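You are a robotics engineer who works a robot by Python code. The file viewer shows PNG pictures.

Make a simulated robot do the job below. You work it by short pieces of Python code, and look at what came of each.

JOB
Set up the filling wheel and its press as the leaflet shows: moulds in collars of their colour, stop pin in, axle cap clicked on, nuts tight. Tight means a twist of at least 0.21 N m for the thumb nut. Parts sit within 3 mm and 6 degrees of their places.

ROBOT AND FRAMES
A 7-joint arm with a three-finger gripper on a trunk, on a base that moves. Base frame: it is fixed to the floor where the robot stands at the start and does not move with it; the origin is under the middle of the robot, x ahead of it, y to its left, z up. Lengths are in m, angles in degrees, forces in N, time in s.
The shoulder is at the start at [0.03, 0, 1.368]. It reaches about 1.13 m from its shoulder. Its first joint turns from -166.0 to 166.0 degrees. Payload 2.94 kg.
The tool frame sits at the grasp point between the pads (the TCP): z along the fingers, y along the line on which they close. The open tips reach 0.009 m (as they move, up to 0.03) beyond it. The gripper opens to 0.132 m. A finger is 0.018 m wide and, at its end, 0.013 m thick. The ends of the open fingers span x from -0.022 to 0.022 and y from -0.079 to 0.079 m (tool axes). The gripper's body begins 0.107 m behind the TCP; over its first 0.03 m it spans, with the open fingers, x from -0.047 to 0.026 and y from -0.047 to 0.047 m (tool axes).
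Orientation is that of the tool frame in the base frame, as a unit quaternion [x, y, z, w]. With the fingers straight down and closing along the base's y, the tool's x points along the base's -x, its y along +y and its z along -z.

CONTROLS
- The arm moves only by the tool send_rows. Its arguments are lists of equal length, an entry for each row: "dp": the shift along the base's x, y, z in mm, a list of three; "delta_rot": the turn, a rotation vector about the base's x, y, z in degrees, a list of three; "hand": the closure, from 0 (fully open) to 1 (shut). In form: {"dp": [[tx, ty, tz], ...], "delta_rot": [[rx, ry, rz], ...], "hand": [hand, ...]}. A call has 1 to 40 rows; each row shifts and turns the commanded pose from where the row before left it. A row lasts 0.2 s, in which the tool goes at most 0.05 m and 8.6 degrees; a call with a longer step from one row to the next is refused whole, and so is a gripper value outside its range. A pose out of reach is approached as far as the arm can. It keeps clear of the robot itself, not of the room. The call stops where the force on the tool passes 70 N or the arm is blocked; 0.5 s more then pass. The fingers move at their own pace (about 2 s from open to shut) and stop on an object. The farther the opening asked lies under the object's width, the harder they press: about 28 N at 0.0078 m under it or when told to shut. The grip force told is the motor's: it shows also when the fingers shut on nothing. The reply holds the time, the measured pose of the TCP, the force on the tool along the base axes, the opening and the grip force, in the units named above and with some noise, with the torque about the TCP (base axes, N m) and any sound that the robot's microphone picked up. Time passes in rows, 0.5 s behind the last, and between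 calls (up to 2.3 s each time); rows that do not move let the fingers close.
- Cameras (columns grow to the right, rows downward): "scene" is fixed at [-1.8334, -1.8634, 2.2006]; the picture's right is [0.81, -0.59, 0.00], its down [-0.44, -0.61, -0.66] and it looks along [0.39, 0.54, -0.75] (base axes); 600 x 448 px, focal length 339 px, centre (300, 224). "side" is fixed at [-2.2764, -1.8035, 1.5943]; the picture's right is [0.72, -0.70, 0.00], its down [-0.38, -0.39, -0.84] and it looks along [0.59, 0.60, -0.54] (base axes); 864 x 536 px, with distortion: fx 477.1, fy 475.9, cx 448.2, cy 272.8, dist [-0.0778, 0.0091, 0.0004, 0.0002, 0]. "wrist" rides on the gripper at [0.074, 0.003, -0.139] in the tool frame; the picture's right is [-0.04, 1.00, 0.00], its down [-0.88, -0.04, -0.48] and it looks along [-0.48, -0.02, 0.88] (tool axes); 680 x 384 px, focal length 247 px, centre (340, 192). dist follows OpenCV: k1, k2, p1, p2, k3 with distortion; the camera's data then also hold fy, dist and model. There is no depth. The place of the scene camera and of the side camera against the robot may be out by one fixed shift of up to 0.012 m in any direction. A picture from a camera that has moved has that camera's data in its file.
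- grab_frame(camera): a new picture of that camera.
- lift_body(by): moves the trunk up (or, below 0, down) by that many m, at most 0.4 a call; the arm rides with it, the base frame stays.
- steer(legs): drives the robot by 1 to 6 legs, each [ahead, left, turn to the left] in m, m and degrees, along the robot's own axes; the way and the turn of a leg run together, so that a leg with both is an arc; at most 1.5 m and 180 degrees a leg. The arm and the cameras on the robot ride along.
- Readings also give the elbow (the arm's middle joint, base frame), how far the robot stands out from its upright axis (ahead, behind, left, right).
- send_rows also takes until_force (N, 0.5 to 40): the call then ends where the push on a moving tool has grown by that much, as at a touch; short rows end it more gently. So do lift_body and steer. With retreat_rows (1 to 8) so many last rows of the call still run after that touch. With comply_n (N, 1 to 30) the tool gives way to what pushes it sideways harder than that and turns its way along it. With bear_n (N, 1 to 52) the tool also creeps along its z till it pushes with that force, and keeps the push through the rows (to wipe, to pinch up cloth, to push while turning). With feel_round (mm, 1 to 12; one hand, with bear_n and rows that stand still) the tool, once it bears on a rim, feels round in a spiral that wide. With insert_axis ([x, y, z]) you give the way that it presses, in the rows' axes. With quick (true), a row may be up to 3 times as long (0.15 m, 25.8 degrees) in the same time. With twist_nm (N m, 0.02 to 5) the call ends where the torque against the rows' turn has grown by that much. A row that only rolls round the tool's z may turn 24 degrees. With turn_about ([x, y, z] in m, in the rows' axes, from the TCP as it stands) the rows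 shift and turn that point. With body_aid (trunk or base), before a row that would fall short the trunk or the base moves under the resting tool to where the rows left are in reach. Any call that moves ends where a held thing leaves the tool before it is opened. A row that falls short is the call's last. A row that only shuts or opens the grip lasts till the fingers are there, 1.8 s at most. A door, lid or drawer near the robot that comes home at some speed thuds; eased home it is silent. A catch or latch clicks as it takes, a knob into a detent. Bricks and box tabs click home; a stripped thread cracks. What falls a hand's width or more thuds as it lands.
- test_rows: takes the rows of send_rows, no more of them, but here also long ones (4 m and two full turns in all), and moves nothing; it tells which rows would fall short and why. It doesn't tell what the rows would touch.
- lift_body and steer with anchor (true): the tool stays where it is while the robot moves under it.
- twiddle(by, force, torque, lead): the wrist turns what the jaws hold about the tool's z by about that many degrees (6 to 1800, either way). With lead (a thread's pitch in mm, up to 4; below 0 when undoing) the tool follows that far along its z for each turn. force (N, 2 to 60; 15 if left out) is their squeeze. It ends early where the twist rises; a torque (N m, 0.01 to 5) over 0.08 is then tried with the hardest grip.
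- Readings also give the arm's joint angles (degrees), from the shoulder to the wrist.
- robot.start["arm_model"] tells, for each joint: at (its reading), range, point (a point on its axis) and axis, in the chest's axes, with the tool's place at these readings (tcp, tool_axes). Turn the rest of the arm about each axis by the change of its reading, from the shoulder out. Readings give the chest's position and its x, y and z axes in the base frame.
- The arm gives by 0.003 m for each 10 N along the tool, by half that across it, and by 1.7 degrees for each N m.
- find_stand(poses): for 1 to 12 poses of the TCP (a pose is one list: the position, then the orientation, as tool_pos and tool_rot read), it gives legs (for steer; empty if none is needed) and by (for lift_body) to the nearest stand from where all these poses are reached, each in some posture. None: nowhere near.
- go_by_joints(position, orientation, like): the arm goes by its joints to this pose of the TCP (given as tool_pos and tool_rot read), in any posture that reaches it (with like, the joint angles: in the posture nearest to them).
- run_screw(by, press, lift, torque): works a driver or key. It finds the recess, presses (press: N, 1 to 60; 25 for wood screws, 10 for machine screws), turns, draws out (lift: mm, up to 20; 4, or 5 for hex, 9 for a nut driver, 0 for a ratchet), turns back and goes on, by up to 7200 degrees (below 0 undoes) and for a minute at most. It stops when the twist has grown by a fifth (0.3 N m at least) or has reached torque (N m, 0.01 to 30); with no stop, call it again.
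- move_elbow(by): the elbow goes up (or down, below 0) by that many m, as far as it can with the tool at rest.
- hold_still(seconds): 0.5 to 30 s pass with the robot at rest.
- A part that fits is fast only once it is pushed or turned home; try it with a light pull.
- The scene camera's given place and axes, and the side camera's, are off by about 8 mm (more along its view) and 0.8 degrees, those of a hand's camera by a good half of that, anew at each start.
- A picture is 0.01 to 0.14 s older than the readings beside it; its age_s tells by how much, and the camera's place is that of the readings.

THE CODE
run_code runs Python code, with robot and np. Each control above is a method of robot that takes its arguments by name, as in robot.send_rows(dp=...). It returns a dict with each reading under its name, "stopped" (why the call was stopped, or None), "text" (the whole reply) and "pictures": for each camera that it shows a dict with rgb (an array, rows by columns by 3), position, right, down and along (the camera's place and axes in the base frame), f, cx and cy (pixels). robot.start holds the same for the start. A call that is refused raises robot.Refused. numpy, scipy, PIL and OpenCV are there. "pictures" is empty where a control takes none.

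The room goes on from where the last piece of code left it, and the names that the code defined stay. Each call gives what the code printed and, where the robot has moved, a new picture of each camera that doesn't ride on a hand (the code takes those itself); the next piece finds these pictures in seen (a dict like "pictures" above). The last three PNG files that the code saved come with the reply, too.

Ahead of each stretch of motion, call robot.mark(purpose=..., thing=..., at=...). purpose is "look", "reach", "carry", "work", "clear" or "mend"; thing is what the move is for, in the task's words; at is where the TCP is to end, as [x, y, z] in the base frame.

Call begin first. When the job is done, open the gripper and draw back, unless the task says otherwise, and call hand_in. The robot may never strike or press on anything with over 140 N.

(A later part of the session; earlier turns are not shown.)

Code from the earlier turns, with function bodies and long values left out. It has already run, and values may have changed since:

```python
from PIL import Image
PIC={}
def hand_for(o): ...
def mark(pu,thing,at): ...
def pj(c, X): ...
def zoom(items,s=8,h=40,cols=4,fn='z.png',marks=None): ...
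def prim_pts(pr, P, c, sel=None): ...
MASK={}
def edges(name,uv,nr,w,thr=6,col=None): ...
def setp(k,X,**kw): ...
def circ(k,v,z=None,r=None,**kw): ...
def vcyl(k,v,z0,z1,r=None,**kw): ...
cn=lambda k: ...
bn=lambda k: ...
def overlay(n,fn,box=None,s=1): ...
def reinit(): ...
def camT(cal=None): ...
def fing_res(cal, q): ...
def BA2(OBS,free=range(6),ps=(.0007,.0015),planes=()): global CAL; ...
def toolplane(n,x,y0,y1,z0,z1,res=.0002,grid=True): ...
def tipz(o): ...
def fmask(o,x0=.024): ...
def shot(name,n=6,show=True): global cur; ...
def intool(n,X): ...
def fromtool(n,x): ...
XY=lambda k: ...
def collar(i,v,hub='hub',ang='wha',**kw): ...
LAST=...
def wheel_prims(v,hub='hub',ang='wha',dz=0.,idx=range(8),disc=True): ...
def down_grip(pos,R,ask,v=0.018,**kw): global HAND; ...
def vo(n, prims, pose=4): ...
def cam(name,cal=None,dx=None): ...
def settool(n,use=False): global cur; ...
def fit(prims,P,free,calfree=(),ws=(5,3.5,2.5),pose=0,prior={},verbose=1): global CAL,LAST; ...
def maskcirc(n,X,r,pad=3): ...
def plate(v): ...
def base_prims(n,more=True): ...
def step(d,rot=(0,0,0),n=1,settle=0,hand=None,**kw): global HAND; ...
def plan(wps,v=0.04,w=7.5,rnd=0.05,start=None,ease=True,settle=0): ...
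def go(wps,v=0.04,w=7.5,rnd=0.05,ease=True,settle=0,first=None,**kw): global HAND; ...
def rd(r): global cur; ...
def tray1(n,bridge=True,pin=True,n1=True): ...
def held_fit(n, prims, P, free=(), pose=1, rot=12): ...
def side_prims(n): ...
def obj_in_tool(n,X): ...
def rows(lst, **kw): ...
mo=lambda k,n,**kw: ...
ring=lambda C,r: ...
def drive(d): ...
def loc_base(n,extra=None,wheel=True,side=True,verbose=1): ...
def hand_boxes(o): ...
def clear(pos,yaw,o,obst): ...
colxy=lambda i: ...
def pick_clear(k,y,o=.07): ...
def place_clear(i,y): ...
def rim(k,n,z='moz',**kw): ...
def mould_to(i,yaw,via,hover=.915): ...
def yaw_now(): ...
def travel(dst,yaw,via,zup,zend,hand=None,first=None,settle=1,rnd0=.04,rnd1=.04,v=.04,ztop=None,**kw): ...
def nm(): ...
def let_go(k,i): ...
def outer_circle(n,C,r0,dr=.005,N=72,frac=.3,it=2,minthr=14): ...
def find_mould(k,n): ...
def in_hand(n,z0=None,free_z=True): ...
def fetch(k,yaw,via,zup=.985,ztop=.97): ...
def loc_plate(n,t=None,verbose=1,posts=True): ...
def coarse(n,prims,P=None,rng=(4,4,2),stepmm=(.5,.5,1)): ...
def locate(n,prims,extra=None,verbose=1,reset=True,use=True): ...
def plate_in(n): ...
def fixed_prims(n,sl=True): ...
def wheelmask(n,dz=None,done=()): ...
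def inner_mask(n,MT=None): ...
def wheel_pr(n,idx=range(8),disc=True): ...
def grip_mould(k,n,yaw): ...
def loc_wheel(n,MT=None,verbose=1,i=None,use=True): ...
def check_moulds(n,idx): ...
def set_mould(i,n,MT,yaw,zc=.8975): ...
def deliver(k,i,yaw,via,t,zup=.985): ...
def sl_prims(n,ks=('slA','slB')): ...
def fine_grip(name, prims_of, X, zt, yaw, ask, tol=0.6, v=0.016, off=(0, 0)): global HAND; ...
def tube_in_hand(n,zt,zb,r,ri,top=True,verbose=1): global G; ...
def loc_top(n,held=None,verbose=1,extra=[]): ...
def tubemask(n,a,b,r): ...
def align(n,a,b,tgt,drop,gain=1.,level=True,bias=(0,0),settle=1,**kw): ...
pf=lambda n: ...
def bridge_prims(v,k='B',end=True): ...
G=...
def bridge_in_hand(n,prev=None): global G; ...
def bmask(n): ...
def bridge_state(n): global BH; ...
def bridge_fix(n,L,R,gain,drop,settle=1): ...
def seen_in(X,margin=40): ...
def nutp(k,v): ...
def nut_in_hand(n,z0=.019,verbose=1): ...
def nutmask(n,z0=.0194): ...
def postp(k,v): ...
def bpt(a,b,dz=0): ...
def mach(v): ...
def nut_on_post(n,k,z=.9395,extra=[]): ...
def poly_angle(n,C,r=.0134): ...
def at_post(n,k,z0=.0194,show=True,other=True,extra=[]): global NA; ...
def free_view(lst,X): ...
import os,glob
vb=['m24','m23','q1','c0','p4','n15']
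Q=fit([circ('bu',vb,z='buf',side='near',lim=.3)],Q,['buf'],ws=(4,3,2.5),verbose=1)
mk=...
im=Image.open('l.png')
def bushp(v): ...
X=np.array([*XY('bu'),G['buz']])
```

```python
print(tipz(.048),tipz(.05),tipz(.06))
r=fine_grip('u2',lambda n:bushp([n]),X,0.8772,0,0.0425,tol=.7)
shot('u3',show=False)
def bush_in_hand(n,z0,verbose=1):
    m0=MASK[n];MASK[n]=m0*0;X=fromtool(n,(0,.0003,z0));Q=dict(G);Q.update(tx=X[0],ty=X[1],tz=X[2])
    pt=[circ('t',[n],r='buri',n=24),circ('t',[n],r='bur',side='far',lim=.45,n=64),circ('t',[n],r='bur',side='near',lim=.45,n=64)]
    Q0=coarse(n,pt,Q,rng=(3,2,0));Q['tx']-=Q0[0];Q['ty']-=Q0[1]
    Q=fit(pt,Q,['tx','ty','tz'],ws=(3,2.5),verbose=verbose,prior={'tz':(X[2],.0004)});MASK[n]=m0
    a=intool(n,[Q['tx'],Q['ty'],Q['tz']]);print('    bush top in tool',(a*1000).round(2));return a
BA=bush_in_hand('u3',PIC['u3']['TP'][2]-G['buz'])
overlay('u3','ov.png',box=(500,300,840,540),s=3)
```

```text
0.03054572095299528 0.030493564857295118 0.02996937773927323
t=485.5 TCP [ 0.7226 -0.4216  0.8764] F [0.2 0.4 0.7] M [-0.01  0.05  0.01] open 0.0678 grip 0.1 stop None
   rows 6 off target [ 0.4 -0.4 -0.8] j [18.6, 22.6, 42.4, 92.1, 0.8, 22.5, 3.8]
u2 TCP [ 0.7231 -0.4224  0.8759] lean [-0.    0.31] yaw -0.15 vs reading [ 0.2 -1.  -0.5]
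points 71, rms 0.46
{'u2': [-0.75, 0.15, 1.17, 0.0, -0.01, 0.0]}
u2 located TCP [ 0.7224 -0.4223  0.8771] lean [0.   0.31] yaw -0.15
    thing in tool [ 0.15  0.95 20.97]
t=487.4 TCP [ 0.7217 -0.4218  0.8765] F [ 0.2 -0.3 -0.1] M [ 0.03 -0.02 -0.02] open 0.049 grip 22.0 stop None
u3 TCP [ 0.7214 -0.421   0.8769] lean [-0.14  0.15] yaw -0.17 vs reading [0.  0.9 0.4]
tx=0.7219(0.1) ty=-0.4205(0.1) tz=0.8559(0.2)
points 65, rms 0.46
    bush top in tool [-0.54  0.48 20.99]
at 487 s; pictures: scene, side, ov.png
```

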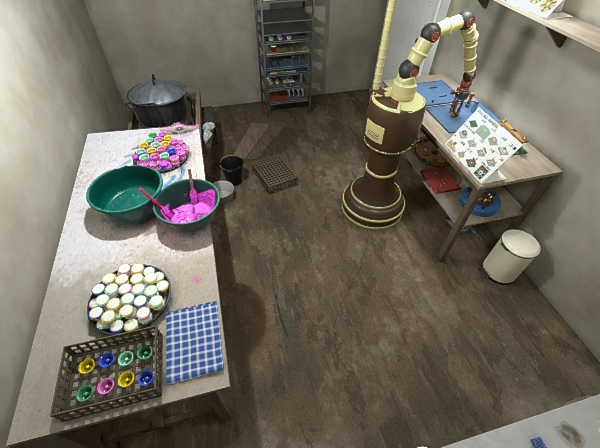

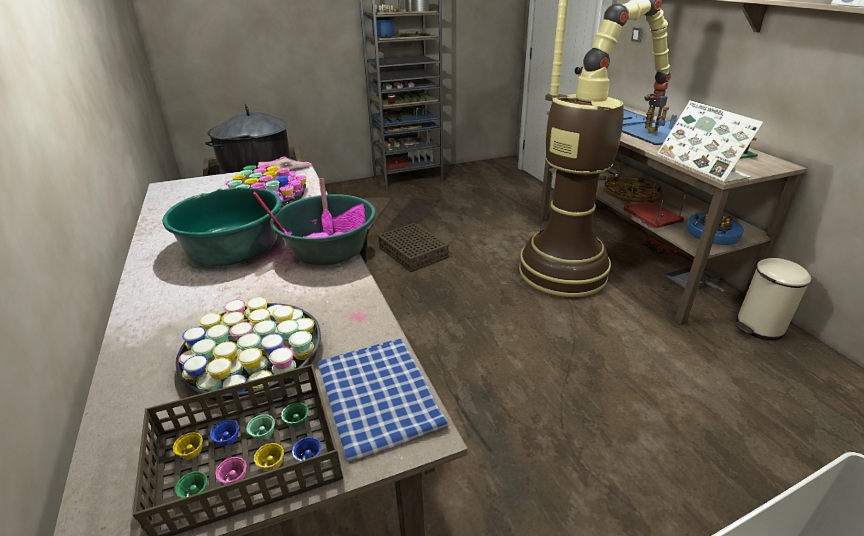

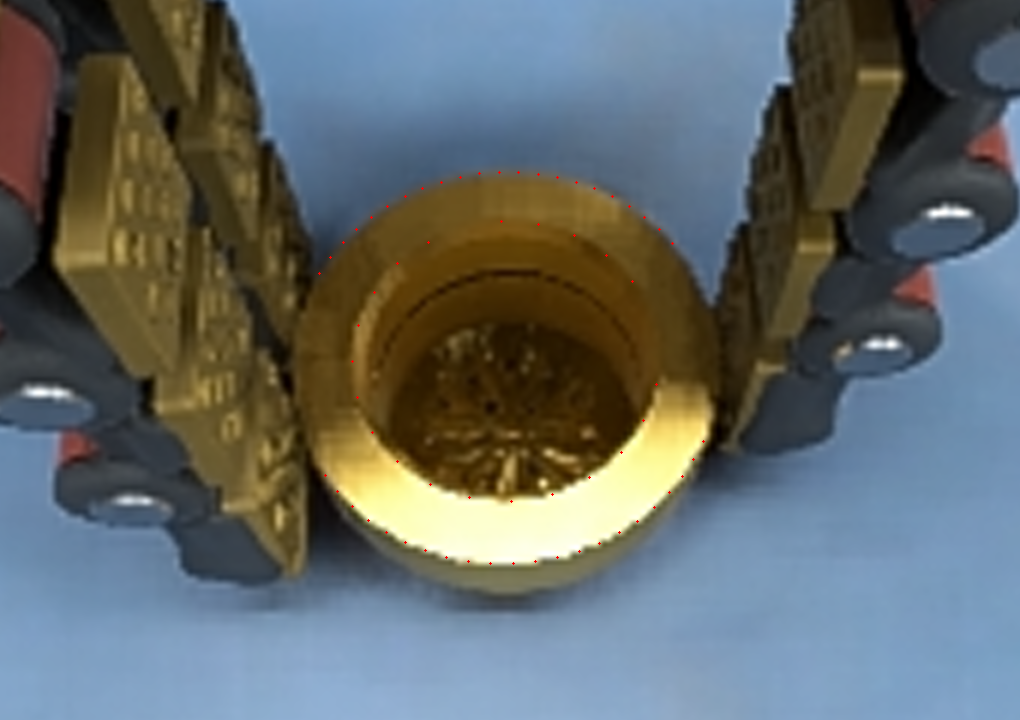

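```python
mark('carry','brass bush',(*XY('B'),0.955))
travel(XY('B')+[-.0005,-.0005],0,[],0.99,0.982,ztop=1.02,settle=3,rnd0=.06,rnd1=.025)
G['nutz']=.9366
def nutsp(v): return [circ(k,v,z='nutz',r='nr',n=36) for k in('pL','pR')]
def at_hole(n,show=True):
    global BA
    shot(n,show=False);MASK[n]=fmask(PIC[n]['open'])|maskcirc(n,[fromtool(n,(0,0,.021)),fromtool(n,(0,0,.033))],.026,2)|maskcirc(n,[fromtool(n,(0,0,.052))],.021,1)
    nm=maskcirc(n,[(*XY('pL'),.9366),(*XY('pL'),.925)],.014,2)|maskcirc(n,[(*XY('pR'),.9366),(*XY('pR'),.925)],.014,2)
    locate(n,mach([n])+nutsp([n]),verbose=2);L0=LAST[n]
    BA=bush_in_hand(n,.021,0);Bb=fromtool(n,BA+[0,0,.0307]);print('    bush bottom',Bb,'off hole',((Bb[:2]-XY('B'))*1000).round(2))
    LAST[n]=L0+LAST[n]
    if show: overlay(n,'ov.png')
    return Bb
Bb=at_hole('u4')
```

```text
t=492.4 TCP [ 0.9219 -0.8054  0.9818] F [ 0.2 -0.1 -2. ] M [-0.02 -0.03  0.  ] open 0.049 grip 21.4 stop None
   rows 21 off target [ 0.6 -0.6 -0.2] j [48.8, 51.5, 17.9, 51.0, 0.0, 59.1, -25.7]
u4 TCP [ 0.9206 -0.8044  0.9811] lean [ 0.15 -0.06] yaw -0.10 vs reading [-0.8  1.4 -0.7]
ctr/u4:3:1.29 e+1/u4:37:0.83 end+1/u4:8:0.57 e-1/u4:11:0.62 end-1/u4:11:1.37 pL/u4:36:1.05 pR/u4:36:1.17
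{'u4': [1.08, 0.11, -0.36, -0.01, 0.03, -0.02]}
u4 located TCP [ 0.9216 -0.8043  0.9807] lean [ 0.12 -0.07] yaw -0.12
    bush top in tool [-0.66  0.43 21.12]
    bush bottom [ 0.9224 -0.8039  0.9288] off hole [0.54 0.3 ]
at 492 s; pictures: scene, side, ov.png
```

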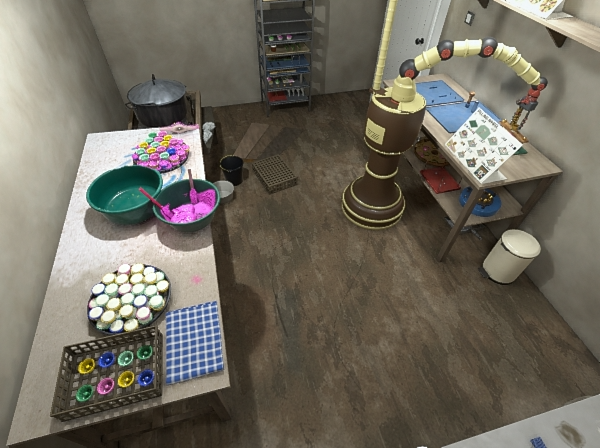

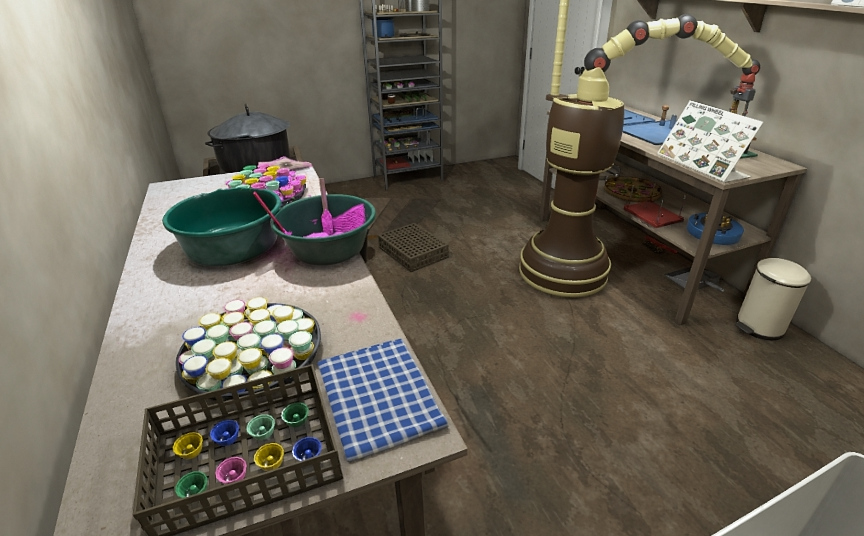

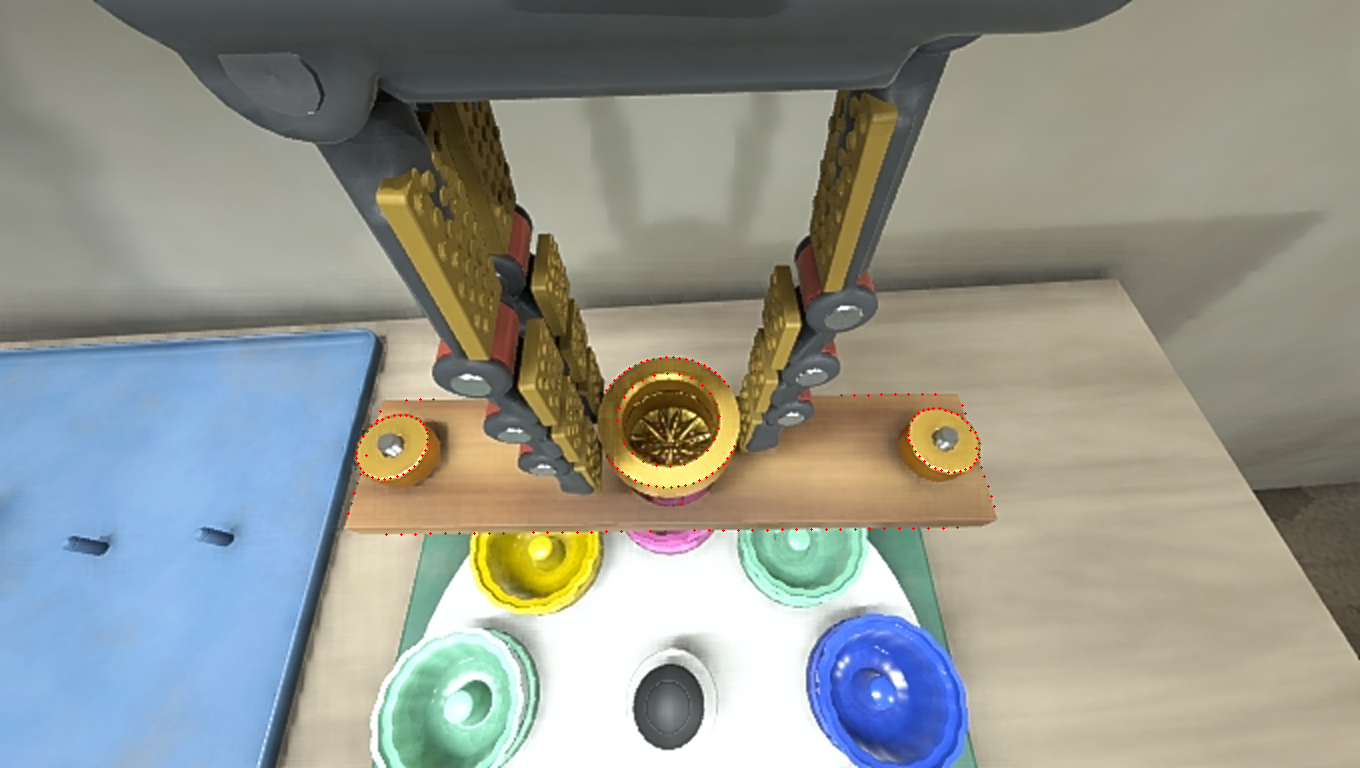

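```python
vv=['n15','n16','u4']
Q=fit(sum([mach([n]) for n in vv],[])+nutsp(vv),G,['Bx','By','Ba','Bz','nutz'],pose=1.5,ws=(2.5,2),verbose=2)
settool('u4',True)
Bb=fromtool('u4',BA+[0,0,.0307]);print(Bb,(Bb[:2]-[Q['Bx'],Q['By']])*1000)
zoom([('u4',670,480),('u4',395,455),('u4',942,448)],s=6,h=40,cols=3,fn='z.png',marks={'u4':LAST['u4']+[pj(cam('u4'),ring((Q['Bx'],Q['By'],Q['Bz']),.0205))]})
```

```text
Bx=0.9221(0.0) By=-0.8040(0.1) Ba=0.1540(0.0) Bz=0.9216(0.4) nutz=0.9365(0.4)
ctr/n15:35:0.44 e+1/n15:25:0.77 end+1/n15:8:0.38 e-1/n15:39:0.43 end-1/n15:8:0.53 ctr/n16:33:0.54 e+1/n16:39:0.57 end+1/n16:8:1.94 e-1/n16:28:0.33 end-1/n16:7:0.57 ctr/u4:2:1.68 e+1/u4:39:0.54 end+1/u4:8:0.34 e-1/u4:11:0.31 end-1/u4:9:0.49 pL/n15:36:0.73 pL/n16:36:0.55 pL/u4:36:0.81 pR/n15:36:0.56 pR/n16:36:1.21 pR/u4:36:0.80
{'n15': [0.26, 0.92, 0.36, 0.02, -0.01, -0.0], 'n16': [0.95, 0.21, 0.07, 0.04, -0.01, -0.0], 'u4': [1.16, 0.08, -0.43, -0.01, 0.01, 0.0]}
u4 located TCP [ 0.9217 -0.8043  0.9806] lean [ 0.14 -0.07] yaw -0.09
[ 0.9225 -0.8039  0.9288] [0.3877 0.122 ]
at 492 s; pictures: z.png
```

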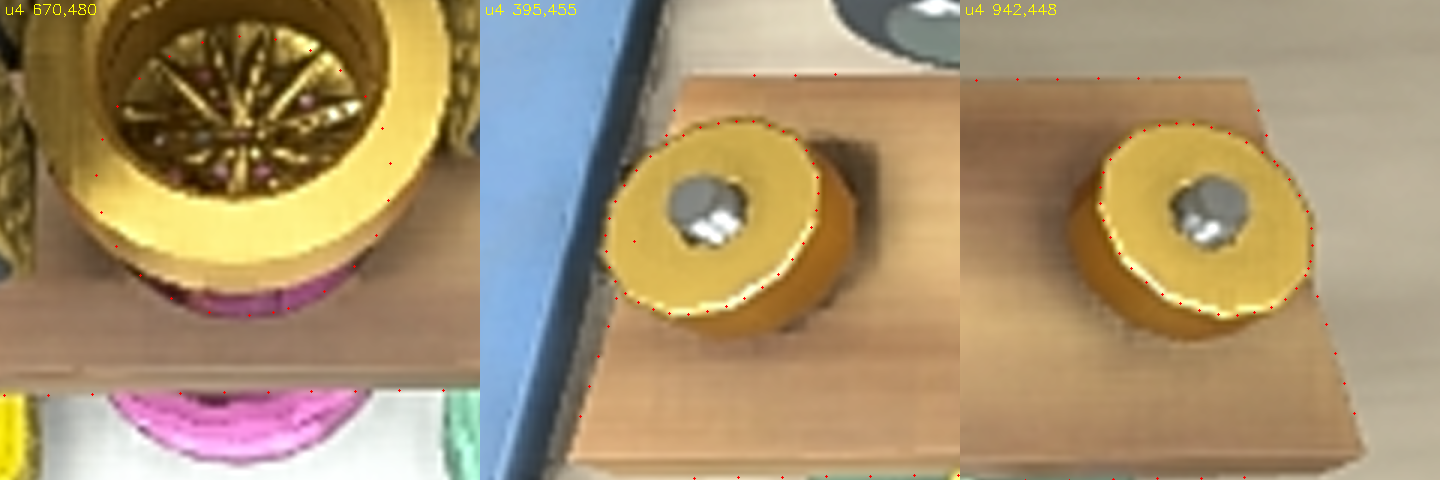

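```python
G.update({k:Q[k] for k in ['Bx','By','Ba']})
r=rows([((-0.55,-0.15,-3),1),((-0.1,0,-8),3),((0,0,-12),3),((0,0,-6),3)],until_force=7)
Bb=at_hole('u5')
```

```text
t=494.6 TCP [ 0.9217 -0.8028  0.9552] F [ 2.  -1.6  3.3] M [ 0.09 -0.02 -0.03] open 0.049 grip 21.6 stop None
u5 TCP [ 0.9216 -0.8042  0.9559] lean [ 0.31 -0.02] yaw -0.16 vs reading [-0.6 -1.2  0.7]
e+1/u5:40:0.54 end+1/u5:8:0.70 e-1/u5:14:0.82 end-1/u5:9:0.59 pL/u5:36:1.05 pR/u5:36:0.79
{'u5': [0.24, 0.64, -0.95, -0.0, 0.02, 0.02]}
u5 located TCP [ 0.9218 -0.8036  0.9549] lean [ 0.29 -0.03] yaw -0.14
    bush top in tool [-0.57  0.45 20.9 ]
    bush bottom [ 0.9226 -0.8032  0.9033] off hole [0.46 0.9 ]
at 495 s; pictures: scene, side, ov.png
```

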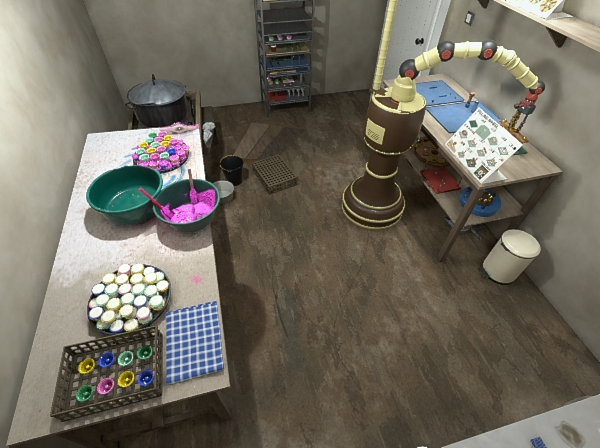

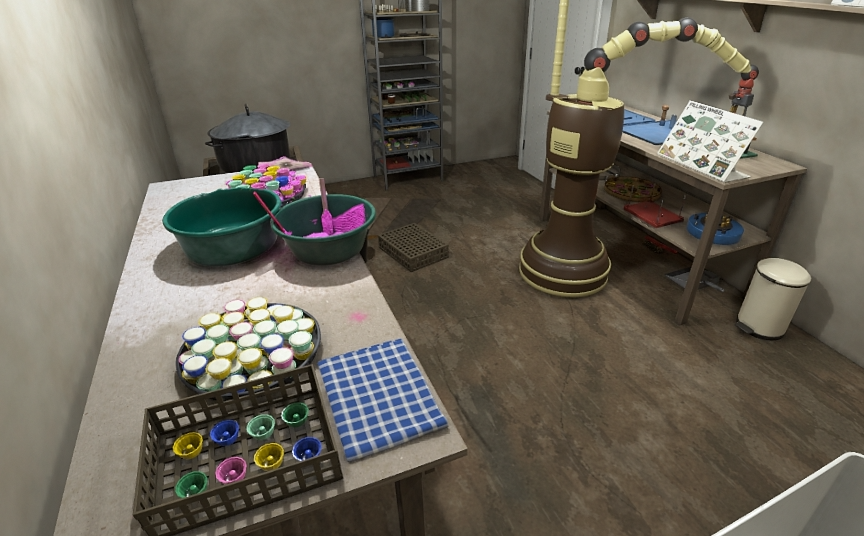

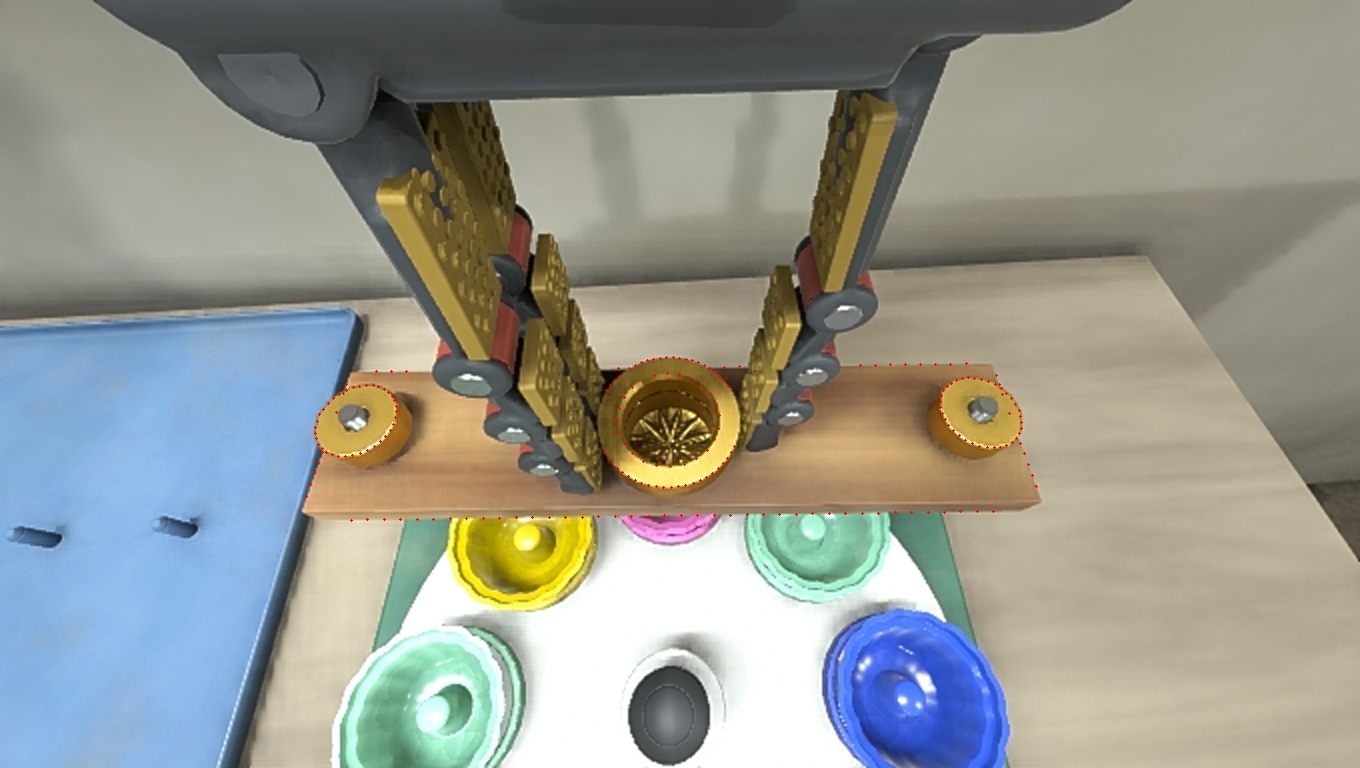

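```python
vs=['m23','m24','v1','v2','v7','v8','p5','q2','v11']
G.update(sprri=.0131,sprb=.8255)
Q=fit([circ('spr',vs,n=40,side='far',lim=-.1),circ('spr',vs,r='sprri',n=32,side='near',lim=.1),vcyl('spr',vs,.84,.90,n=10)],G,['sprx','spry','sprz','sprr','sprri'],pose=1.0,ws=(3,2.5,2),verbose=1)
Q=fit([circ('spr',vs+['u1'],z='sprb',side='near',lim=.3)],Q,['sprb'],ws=(3,2.5),verbose=1)
G.update({k:Q[k] for k in['sprx','spry','sprz','sprr','sprri','sprb']})
sp_=seen_in([*XY('pg'),.93],40);print([(n,d) for n,u,d in sp_])
fp=free_view(sp_,np.r_[ring((*XY('pg'),.944),.021),ring((*XY('pg'),.88),.012)]);print([(n,d) for n,u,d in fp])
zoom([(n,*pj(cam(n),np.array([[*XY('pg'),.905]]))[0]) for n,u,d in fp[:8]],s=2,h=85,cols=4,fn='z2.png')
```

```text
sprx=0.9135(0.2) spry=-0.3856(0.2) sprz=0.9057(0.2) sprr=0.0157(0.0) sprri=0.0134(0.0)
points 452, rms 0.30
{'m23': [-0.47, 0.06, -0.88, -0.0, 0.01, -0.0], 'm24': [0.1, -0.95, -0.38, -0.02, 0.0, -0.01], 'p5': [-0.68, 0.08, -0.3, 0.0, 0.02, -0.01], 'q2': [0.13, 0.02, 0.39, -0.0, -0.01, 0.0], 'v1': [1.22, 0.26, 0.71, 0.01, -0.02, -0.01], 'v11': [-0.43, -0.51, -0.62, -0.03, 0.02, 0.01], 'v2': [0.26, 0.28, 0.45, 0.01, -0.0, -0.0], 'v7': [-0.4, 1.0, 0.38, 0.02, 0.01, 0.01], 'v8': [0.26, -0.24, 0.25, 0.0, 0.0, -0.0]}
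sprb=0.8257(0.1)
points 185, rms 0.48
[('p4', 0.347), ('p5', 0.242), ('q1', 0.246), ('c0', 0.297), ('v7', 0.16)]
[('p5', 0.242), ('c0', 0.297), ('v7', 0.16)]
at 495 s; pictures: z2.png
```

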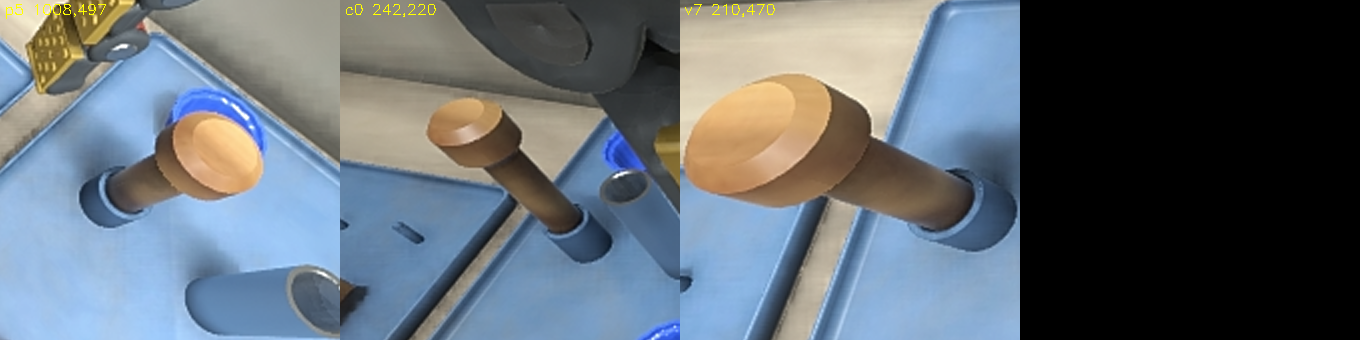

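```python
ob=[('pg',*XY('pg'),.021,.946)]
for yw in (0,30,45,60,75,90,-45,-60,-75,-90): print(yw,clear((*XY('spr'),.911),yw,.046,ob))
```

```text
0 (np.float64(0.01631491099188569), 'pg', np.float64(0.3979734027330353))
30 (np.float64(0.010254070405949053), 'pg', np.float64(0.3693448758937592))
45 (np.float64(0.01408865149036628), 'pg', np.float64(0.3620038251598894))
60 (np.float64(0.02398156020454911), 'pg', np.float64(0.36055337193908465))
75 (np.float64(0.03279917831467956), 'pg', np.float64(0.36516154368884385))
90 (np.float64(0.03974435221432247), 'pg', np.float64(0.37530190960308263))
-45 (np.float64(0.01633687775130734), 'pg', np.float64(0.45480392455377333))
-60 (np.float64(0.0268599970463379), 'pg', np.float64(0.4720531747046941))
-75 (np.float64(0.03449150878085068), 'pg', np.float64(0.48671085926100494))
-90 (np.float64(0.041886346017098425), 'pg', np.float64(0.49804486305282475))
at 495 s; pictures: none, as the robot has not moved
```

```python
mark('clear','brass bush',(*XY('B'),1.0))
step((0,0,0),hand=hand_for(0.063))
shot('u6',show=False)
G.update(bsx=G['Bx'],bsy=G['By'],bsz=.9336)
def seatp(v): return [circ('bs',v,r='bur',n=48),circ('bs',v,r='buri',n=24)]
MASK['u6']=fmask(PIC['u6']['open'])
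locate('u6',mach(['u6'])[1:]+nutsp(['u6']),verbose=1)
m0=MASK['u6'];MASK['u6']=m0*0
Q=fit(seatp(['u6']),G,['bsx','bsy','bsz'],ws=(3,2.5),verbose=2);MASK['u6']=m0
G.update({k:Q[k] for k in['bsx','bsy','bsz']})
overlay('u6','ov.png',box=(500,300,840,540),s=3)
mark('reach','spring',(*XY('spr'),0.911))
travel(XY('spr'),0,[],1.012,0.952,hand=0.046,ztop=1.005,settle=2,rnd0=.03,rnd1=.035)
shot('r1')
```

```text
t=496.4 TCP [ 0.9216 -0.8031  0.9549] F [ 0.1 -0.1 -0.3] M [-0.03 -0.    0.02] open 0.0635 grip 0.2 stop None
u6 TCP [ 0.9212 -0.8037  0.9561] lean [0.06 0.02] yaw -0.09 vs reading [-0.6 -0.4  1.2]
points 142, rms 0.72
{'u6': [0.54, -0.11, -1.47, -0.01, 0.02, 0.01]}
u6 located TCP [ 0.9217 -0.8039  0.9546] lean [0.04 0.01] yaw -0.08
bsx=0.9216(0.1) bsy=-0.8031(0.0) bsz=0.9342(0.2)
bs/u6:47:0.23 bs/u6:23:0.29
t=500.3 TCP [ 0.9126 -0.3842  0.9499] F [-0.   0.3 -0.2] M [ 0.    0.02 -0.03] open 0.0459 grip 0.1 stop None
   rows 19 off target [-0.9  1.4 -2.1] j [16.6, 39.7, 26.8, 66.2, 0.0, 46.9, 6.5]
r1 TCP [ 0.9131 -0.3836  0.9502] lean [-0.   0.1] yaw -0.07 vs reading [0.7 0.4 0.3]
at 500 s; pictures: scene, side, ov.png, r1.png
```

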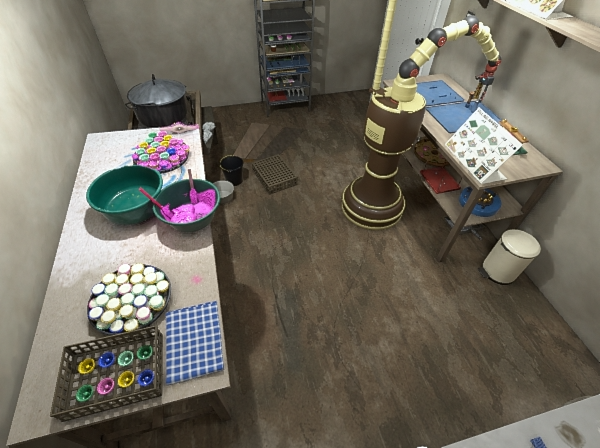

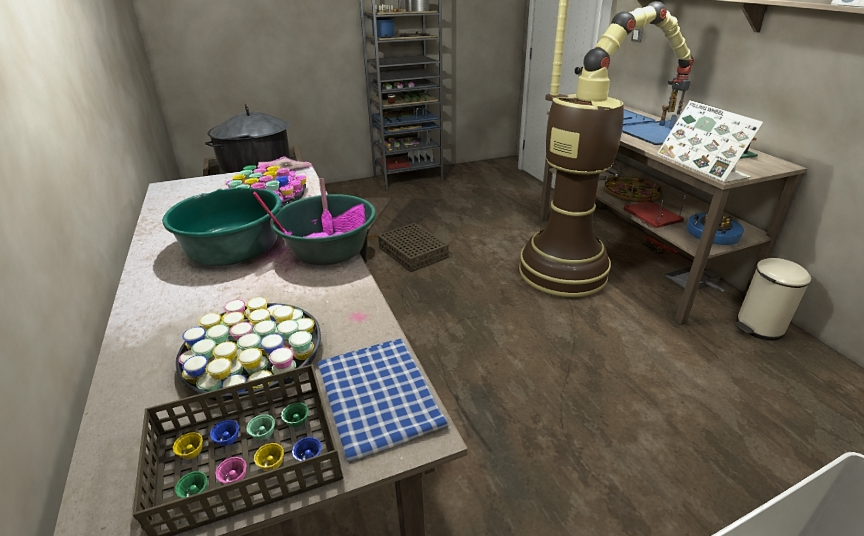

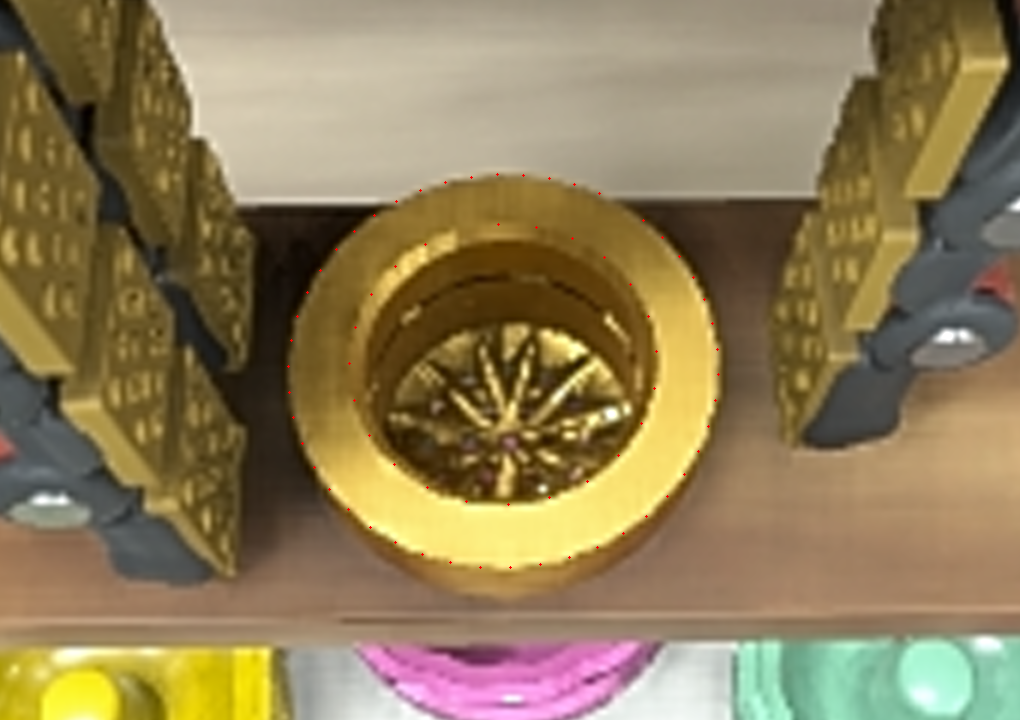

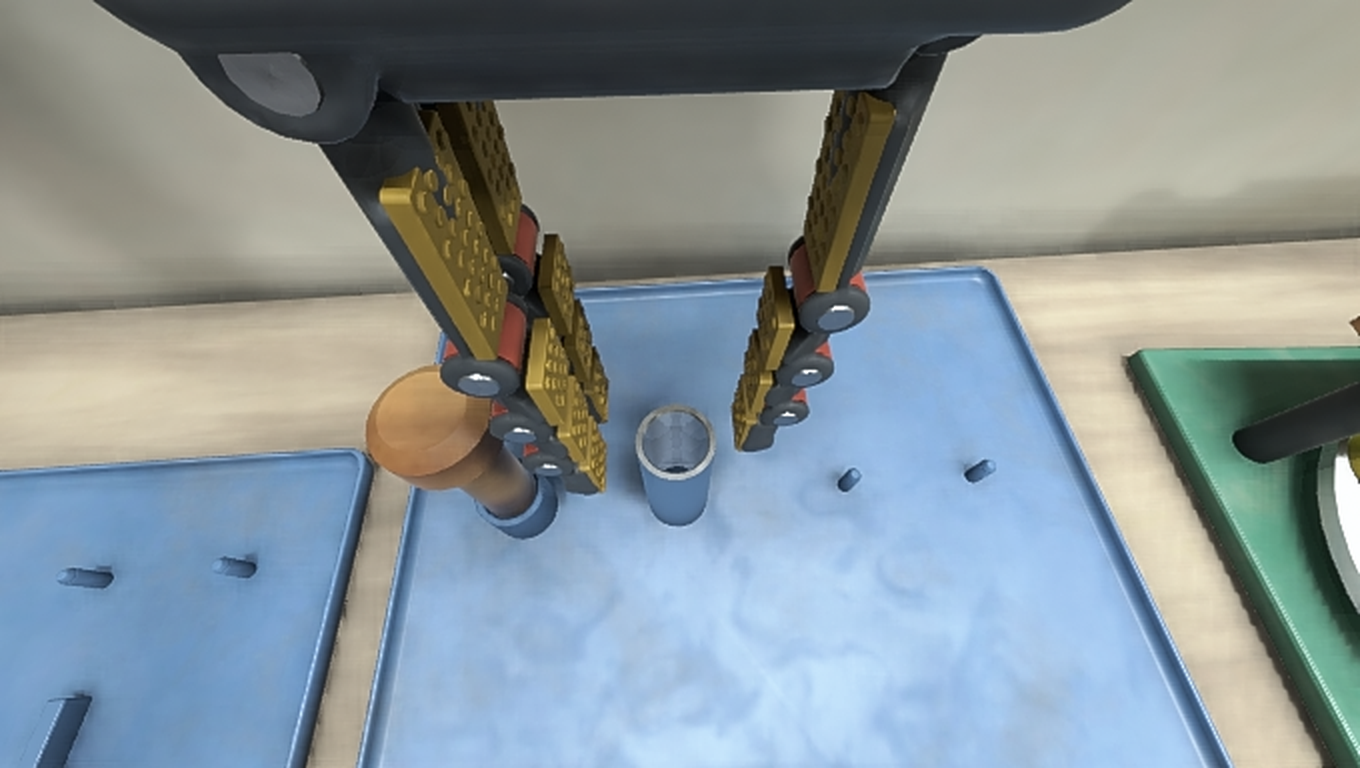

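```python
def sprp(v): return [circ('spr',v,n=40,side='far',lim=-.1),circ('spr',v,r='sprri',n=32,side='near',lim=.1),circ('spr',v,z='sprb',side='near',lim=.2),vcyl('spr',v,.83,.87,n=6)]
locate('r1',sprp(['r1']),verbose=2);X=np.array([*XY('spr'),G['sprz']]);print(intool('r1',X)*1000)
assert np.abs(intool('r1',X)[:2]).max()<.004
r=fine_grip('r2',lambda n:sprp([n]),X,0.9115,0,0.0245,tol=.6)
shot('r3',show=False)
zt=PIC['r3']['TP'][2]-G['sprz'];print(zt)
SA,SB=tube_in_hand('r3',zt,zt+.080,G['sprr'],G['sprri'])
overlay('r3','ov.png',box=(500,300,840,560),s=3)
```

```text
spr/r1:21:0.31 spr/r1:15:0.34 spr/r1:21:0.13 sprV/r1:12:0.60
{'r1': [-0.64, -0.27, -0.75, -0.01, 0.02, -0.0]}
r1 located TCP [ 0.9125 -0.3839  0.9494] lean [-0.02  0.09] yaw -0.07
[-1.0805 -1.756  43.731 ]
t=501.7 TCP [ 0.9135 -0.387   0.9123] F [ 0.3 -0.6  0.6] M [ 0.01 -0.02  0.01] open 0.0459 grip 0.0 stop None
   rows 6 off target [-0.1 -1.4  0.8] j [16.8, 42.8, 27.5, 64.8, 0.1, 44.5, 6.2]
r2 TCP [ 0.9136 -0.386   0.9119] lean [0.05 0.07] yaw -0.14 vs reading [ 0.5  0.8 -0.4]
points 69, rms 0.35
{'r2': [0.76, -0.55, 0.69, -0.02, 0.02, -0.0]}
r2 located TCP [ 0.9143 -0.3866  0.9126] lean [0.03 0.05] yaw -0.15
    thing in tool [0.78 1.04 6.94]
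t=503.6 TCP [ 0.9136 -0.3857  0.9116] F [ 0.1 -0.   0.3] M [ 0.02 -0.   -0.01] open 0.0306 grip 16.7 stop None
r3 TCP [ 0.9127 -0.385   0.9116] lean [ 0.37 -0.02] yaw 0.36 vs reading [-0.5  1.  -0. ]
0.005901494733854262
    top in tool [-1.    0.48  5.91] bottom [-0.92 -0.38 85.91] tilt [ 0.06 -0.62]
at 504 s; pictures: scene, side, ov.png
```

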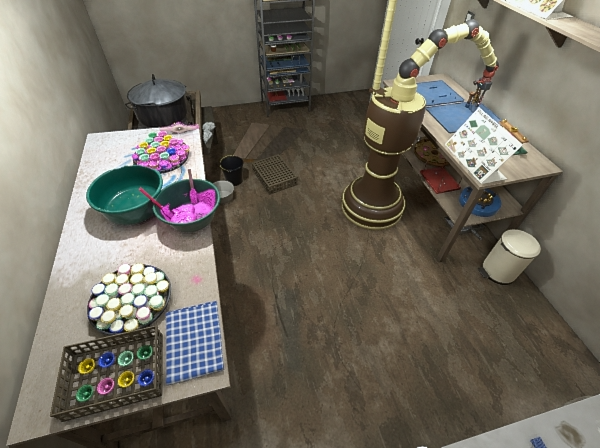

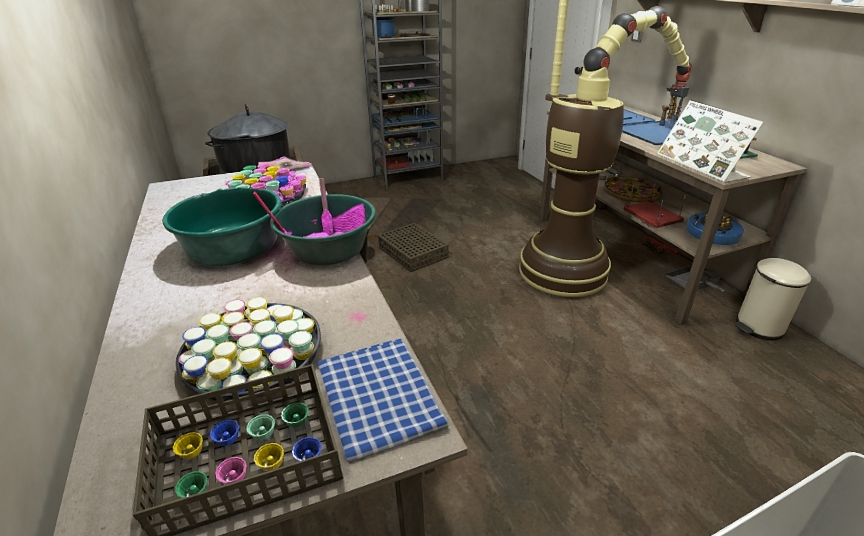

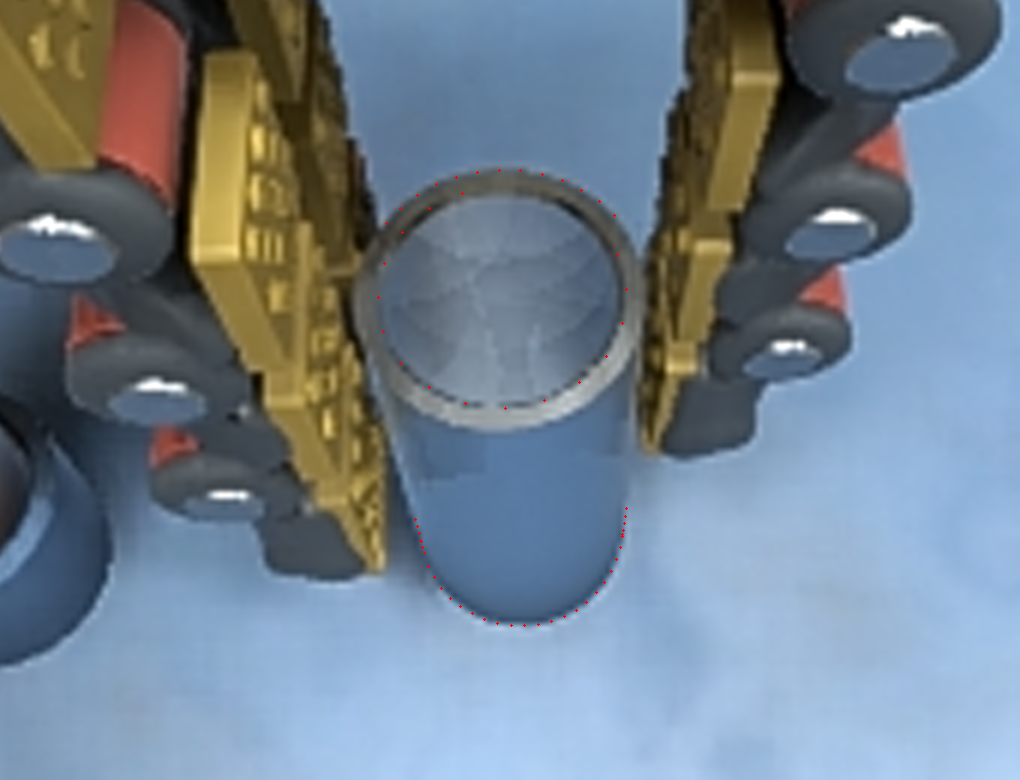

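```python
mark('carry','spring',(*XY('bs'),0.993))
travel(XY('bs')+[-.0009,.0003],0,[],1.045,1.029,ztop=1.062,settle=3,rnd0=.07,rnd1=.025)
def at_bush(n,zt,L,show=True):
    global SA,SB
    shot(n,show=False);MASK[n]=fmask(PIC[n]['open'])|maskcirc(n,[fromtool(n,(-.001,0,zt)),fromtool(n,(-.001,0,zt+L))],.0165,2)
    locate(n,mach([n])[1:]+nutsp([n])+[circ('bs',[n],r='bur',n=72)],verbose=2);L0=LAST[n]
    SA,SB=tube_in_hand(n,zt,zt+L,G['sprr'],G['sprri']);Bb=fromtool(n,SB);A=fromtool(n,SA);print('    bottom',Bb,'off',((Bb[:2]-XY('bs'))*1000).round(2),'lean',np.degrees((Bb-A)[:2]/L).round(2))
    LAST[n]=L0+LAST[n]
    if show: overlay(n,'ov.png');overlay(n,'ov2.png',box=(500,320,840,580),s=3)
    return Bb
Bb=at_bush('r4',.0059,.080)
```

```text
t=507.9 TCP [ 0.9203 -0.8022  1.0285] F [-0.1  0.2 -0.2] M [0.01 0.04 0.01] open 0.0306 grip 16.7 stop None
   rows 21 off target [-0.5  0.5 -0.5] j [48.6, 48.7, 16.7, 51.5, -0.3, 62.9, -25.4]
r4 TCP [ 0.9194 -0.8008  1.029 ] lean [-0.21 -0.13] yaw 0.03 vs reading [-0.2  1.7  0.5]
e+1/r4:39:0.62 end+1/r4:9:0.56 e-1/r4:16:0.23 end-1/r4:11:0.70 pL/r4:36:0.92 pR/r4:36:0.45 bs/r4:39:0.39
{'r4': [0.77, -0.92, -0.33, -0.04, 0.0, -0.08]}
r4 located TCP [ 0.9202 -0.8019  1.0287] lean [-0.21 -0.17] yaw -0.04
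    top in tool [-1.06  0.74  5.89] bottom [ 2.47 -1.59 85.91] tilt [ 2.53 -1.67]
    bottom [ 0.9174 -0.8038  0.9428] off [-4.21 -0.68] lean [-2.74 -1.83]
at 508 s; pictures: scene, side, ov.png, ov2.png
```

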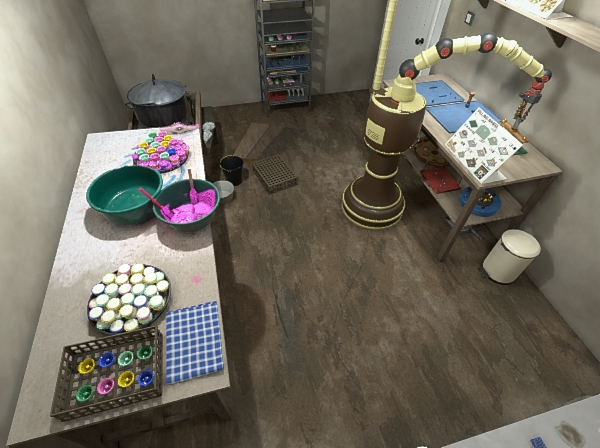

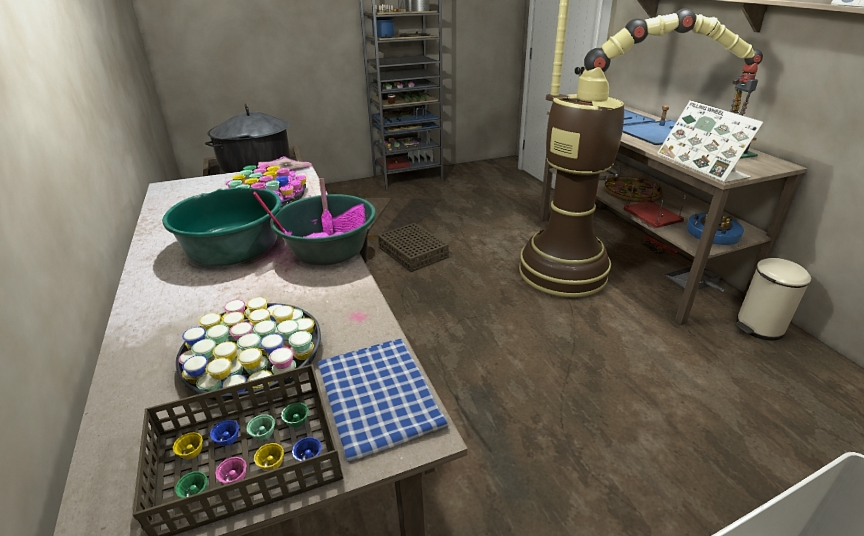

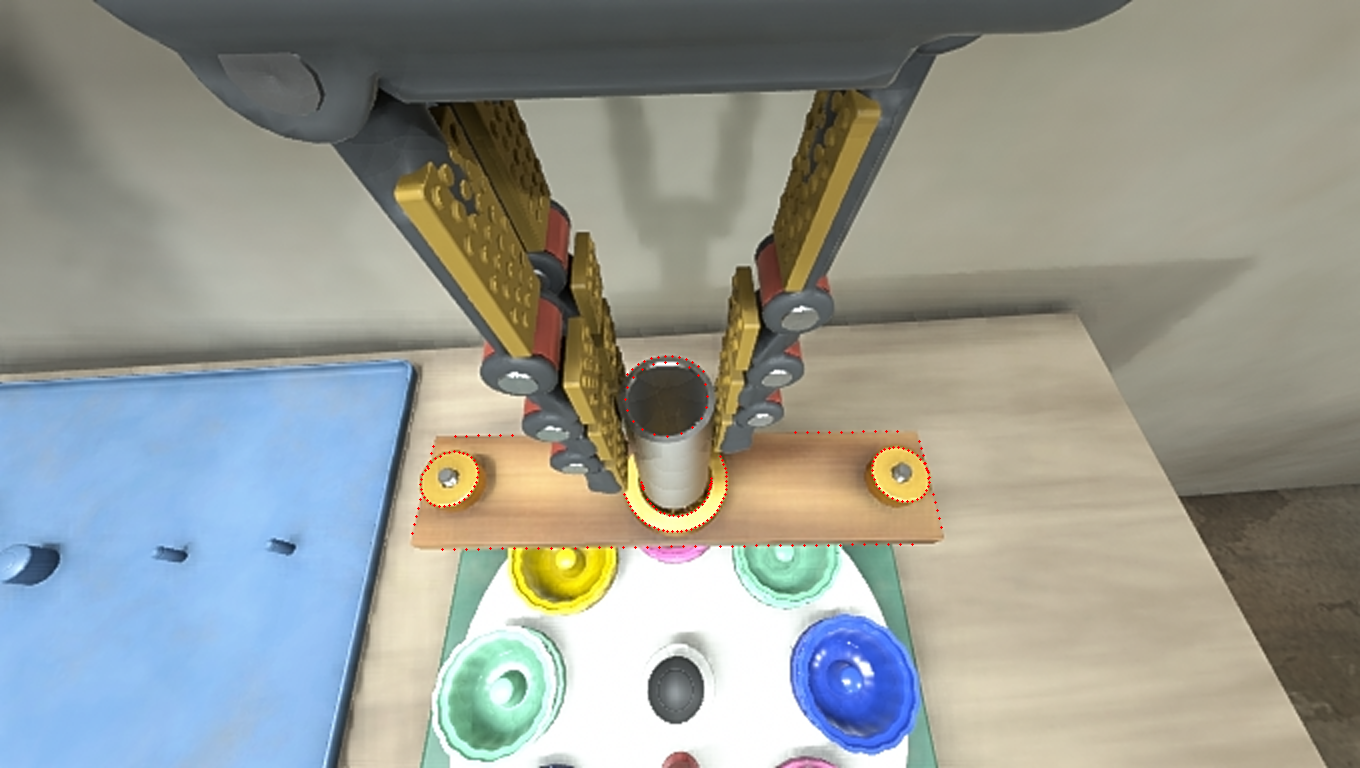

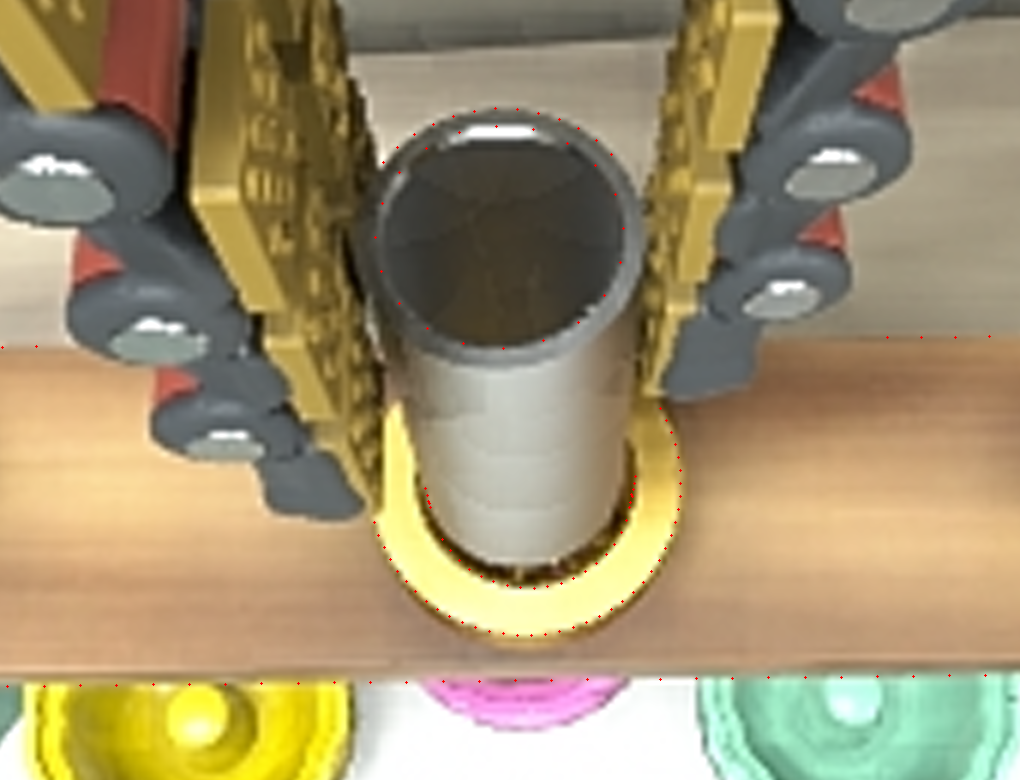

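```python
def end_in_hand(n,b0,r,w=1.6,up=.015,verbose=1):
    m0=MASK[n];MASK[n]=m0*0;Y=fromtool(n,b0);Q=dict(G);Q.update(bx=Y[0],by=Y[1],bz=Y[2],tr=r)
    pb=[circ('b',[n],r='tr',side='near',lim=0.05,n=48),vcyl('b',[n],Y[2]+.002,Y[2]+up,r='tr',n=5)]
    Q=fit(pb,Q,['bx','by'],ws=(w,w),verbose=verbose);MASK[n]=m0
    b=intool(n,[Q['bx'],Q['by'],Q['bz']]);print('    end in tool',(b*1000).round(2));return b
SB=end_in_hand('r4',np.array([-.001,-.0003,.0859]),G['sprr'])
Bb=fromtool('r4',SB);A=fromtool('r4',SA);print('    bottom',Bb,'off',((Bb[:2]-XY('bs'))*1000).round(2),'lean',np.degrees((Bb-A)[:2]/.08).round(2))
zoom([('r4',674,485)],s=14,h=32,cols=1,fn='z.png',marks=LAST)
```

```text
bx=0.9207(0.1) by=-0.8026(0.1)
points 30, rms 0.45
    end in tool [-0.78 -0.42 85.9 ]
    bottom [ 0.9207 -0.8026  0.9428] off [-0.95  0.49] lean [-0.41 -0.99]
at 508 s; pictures: z.png
```

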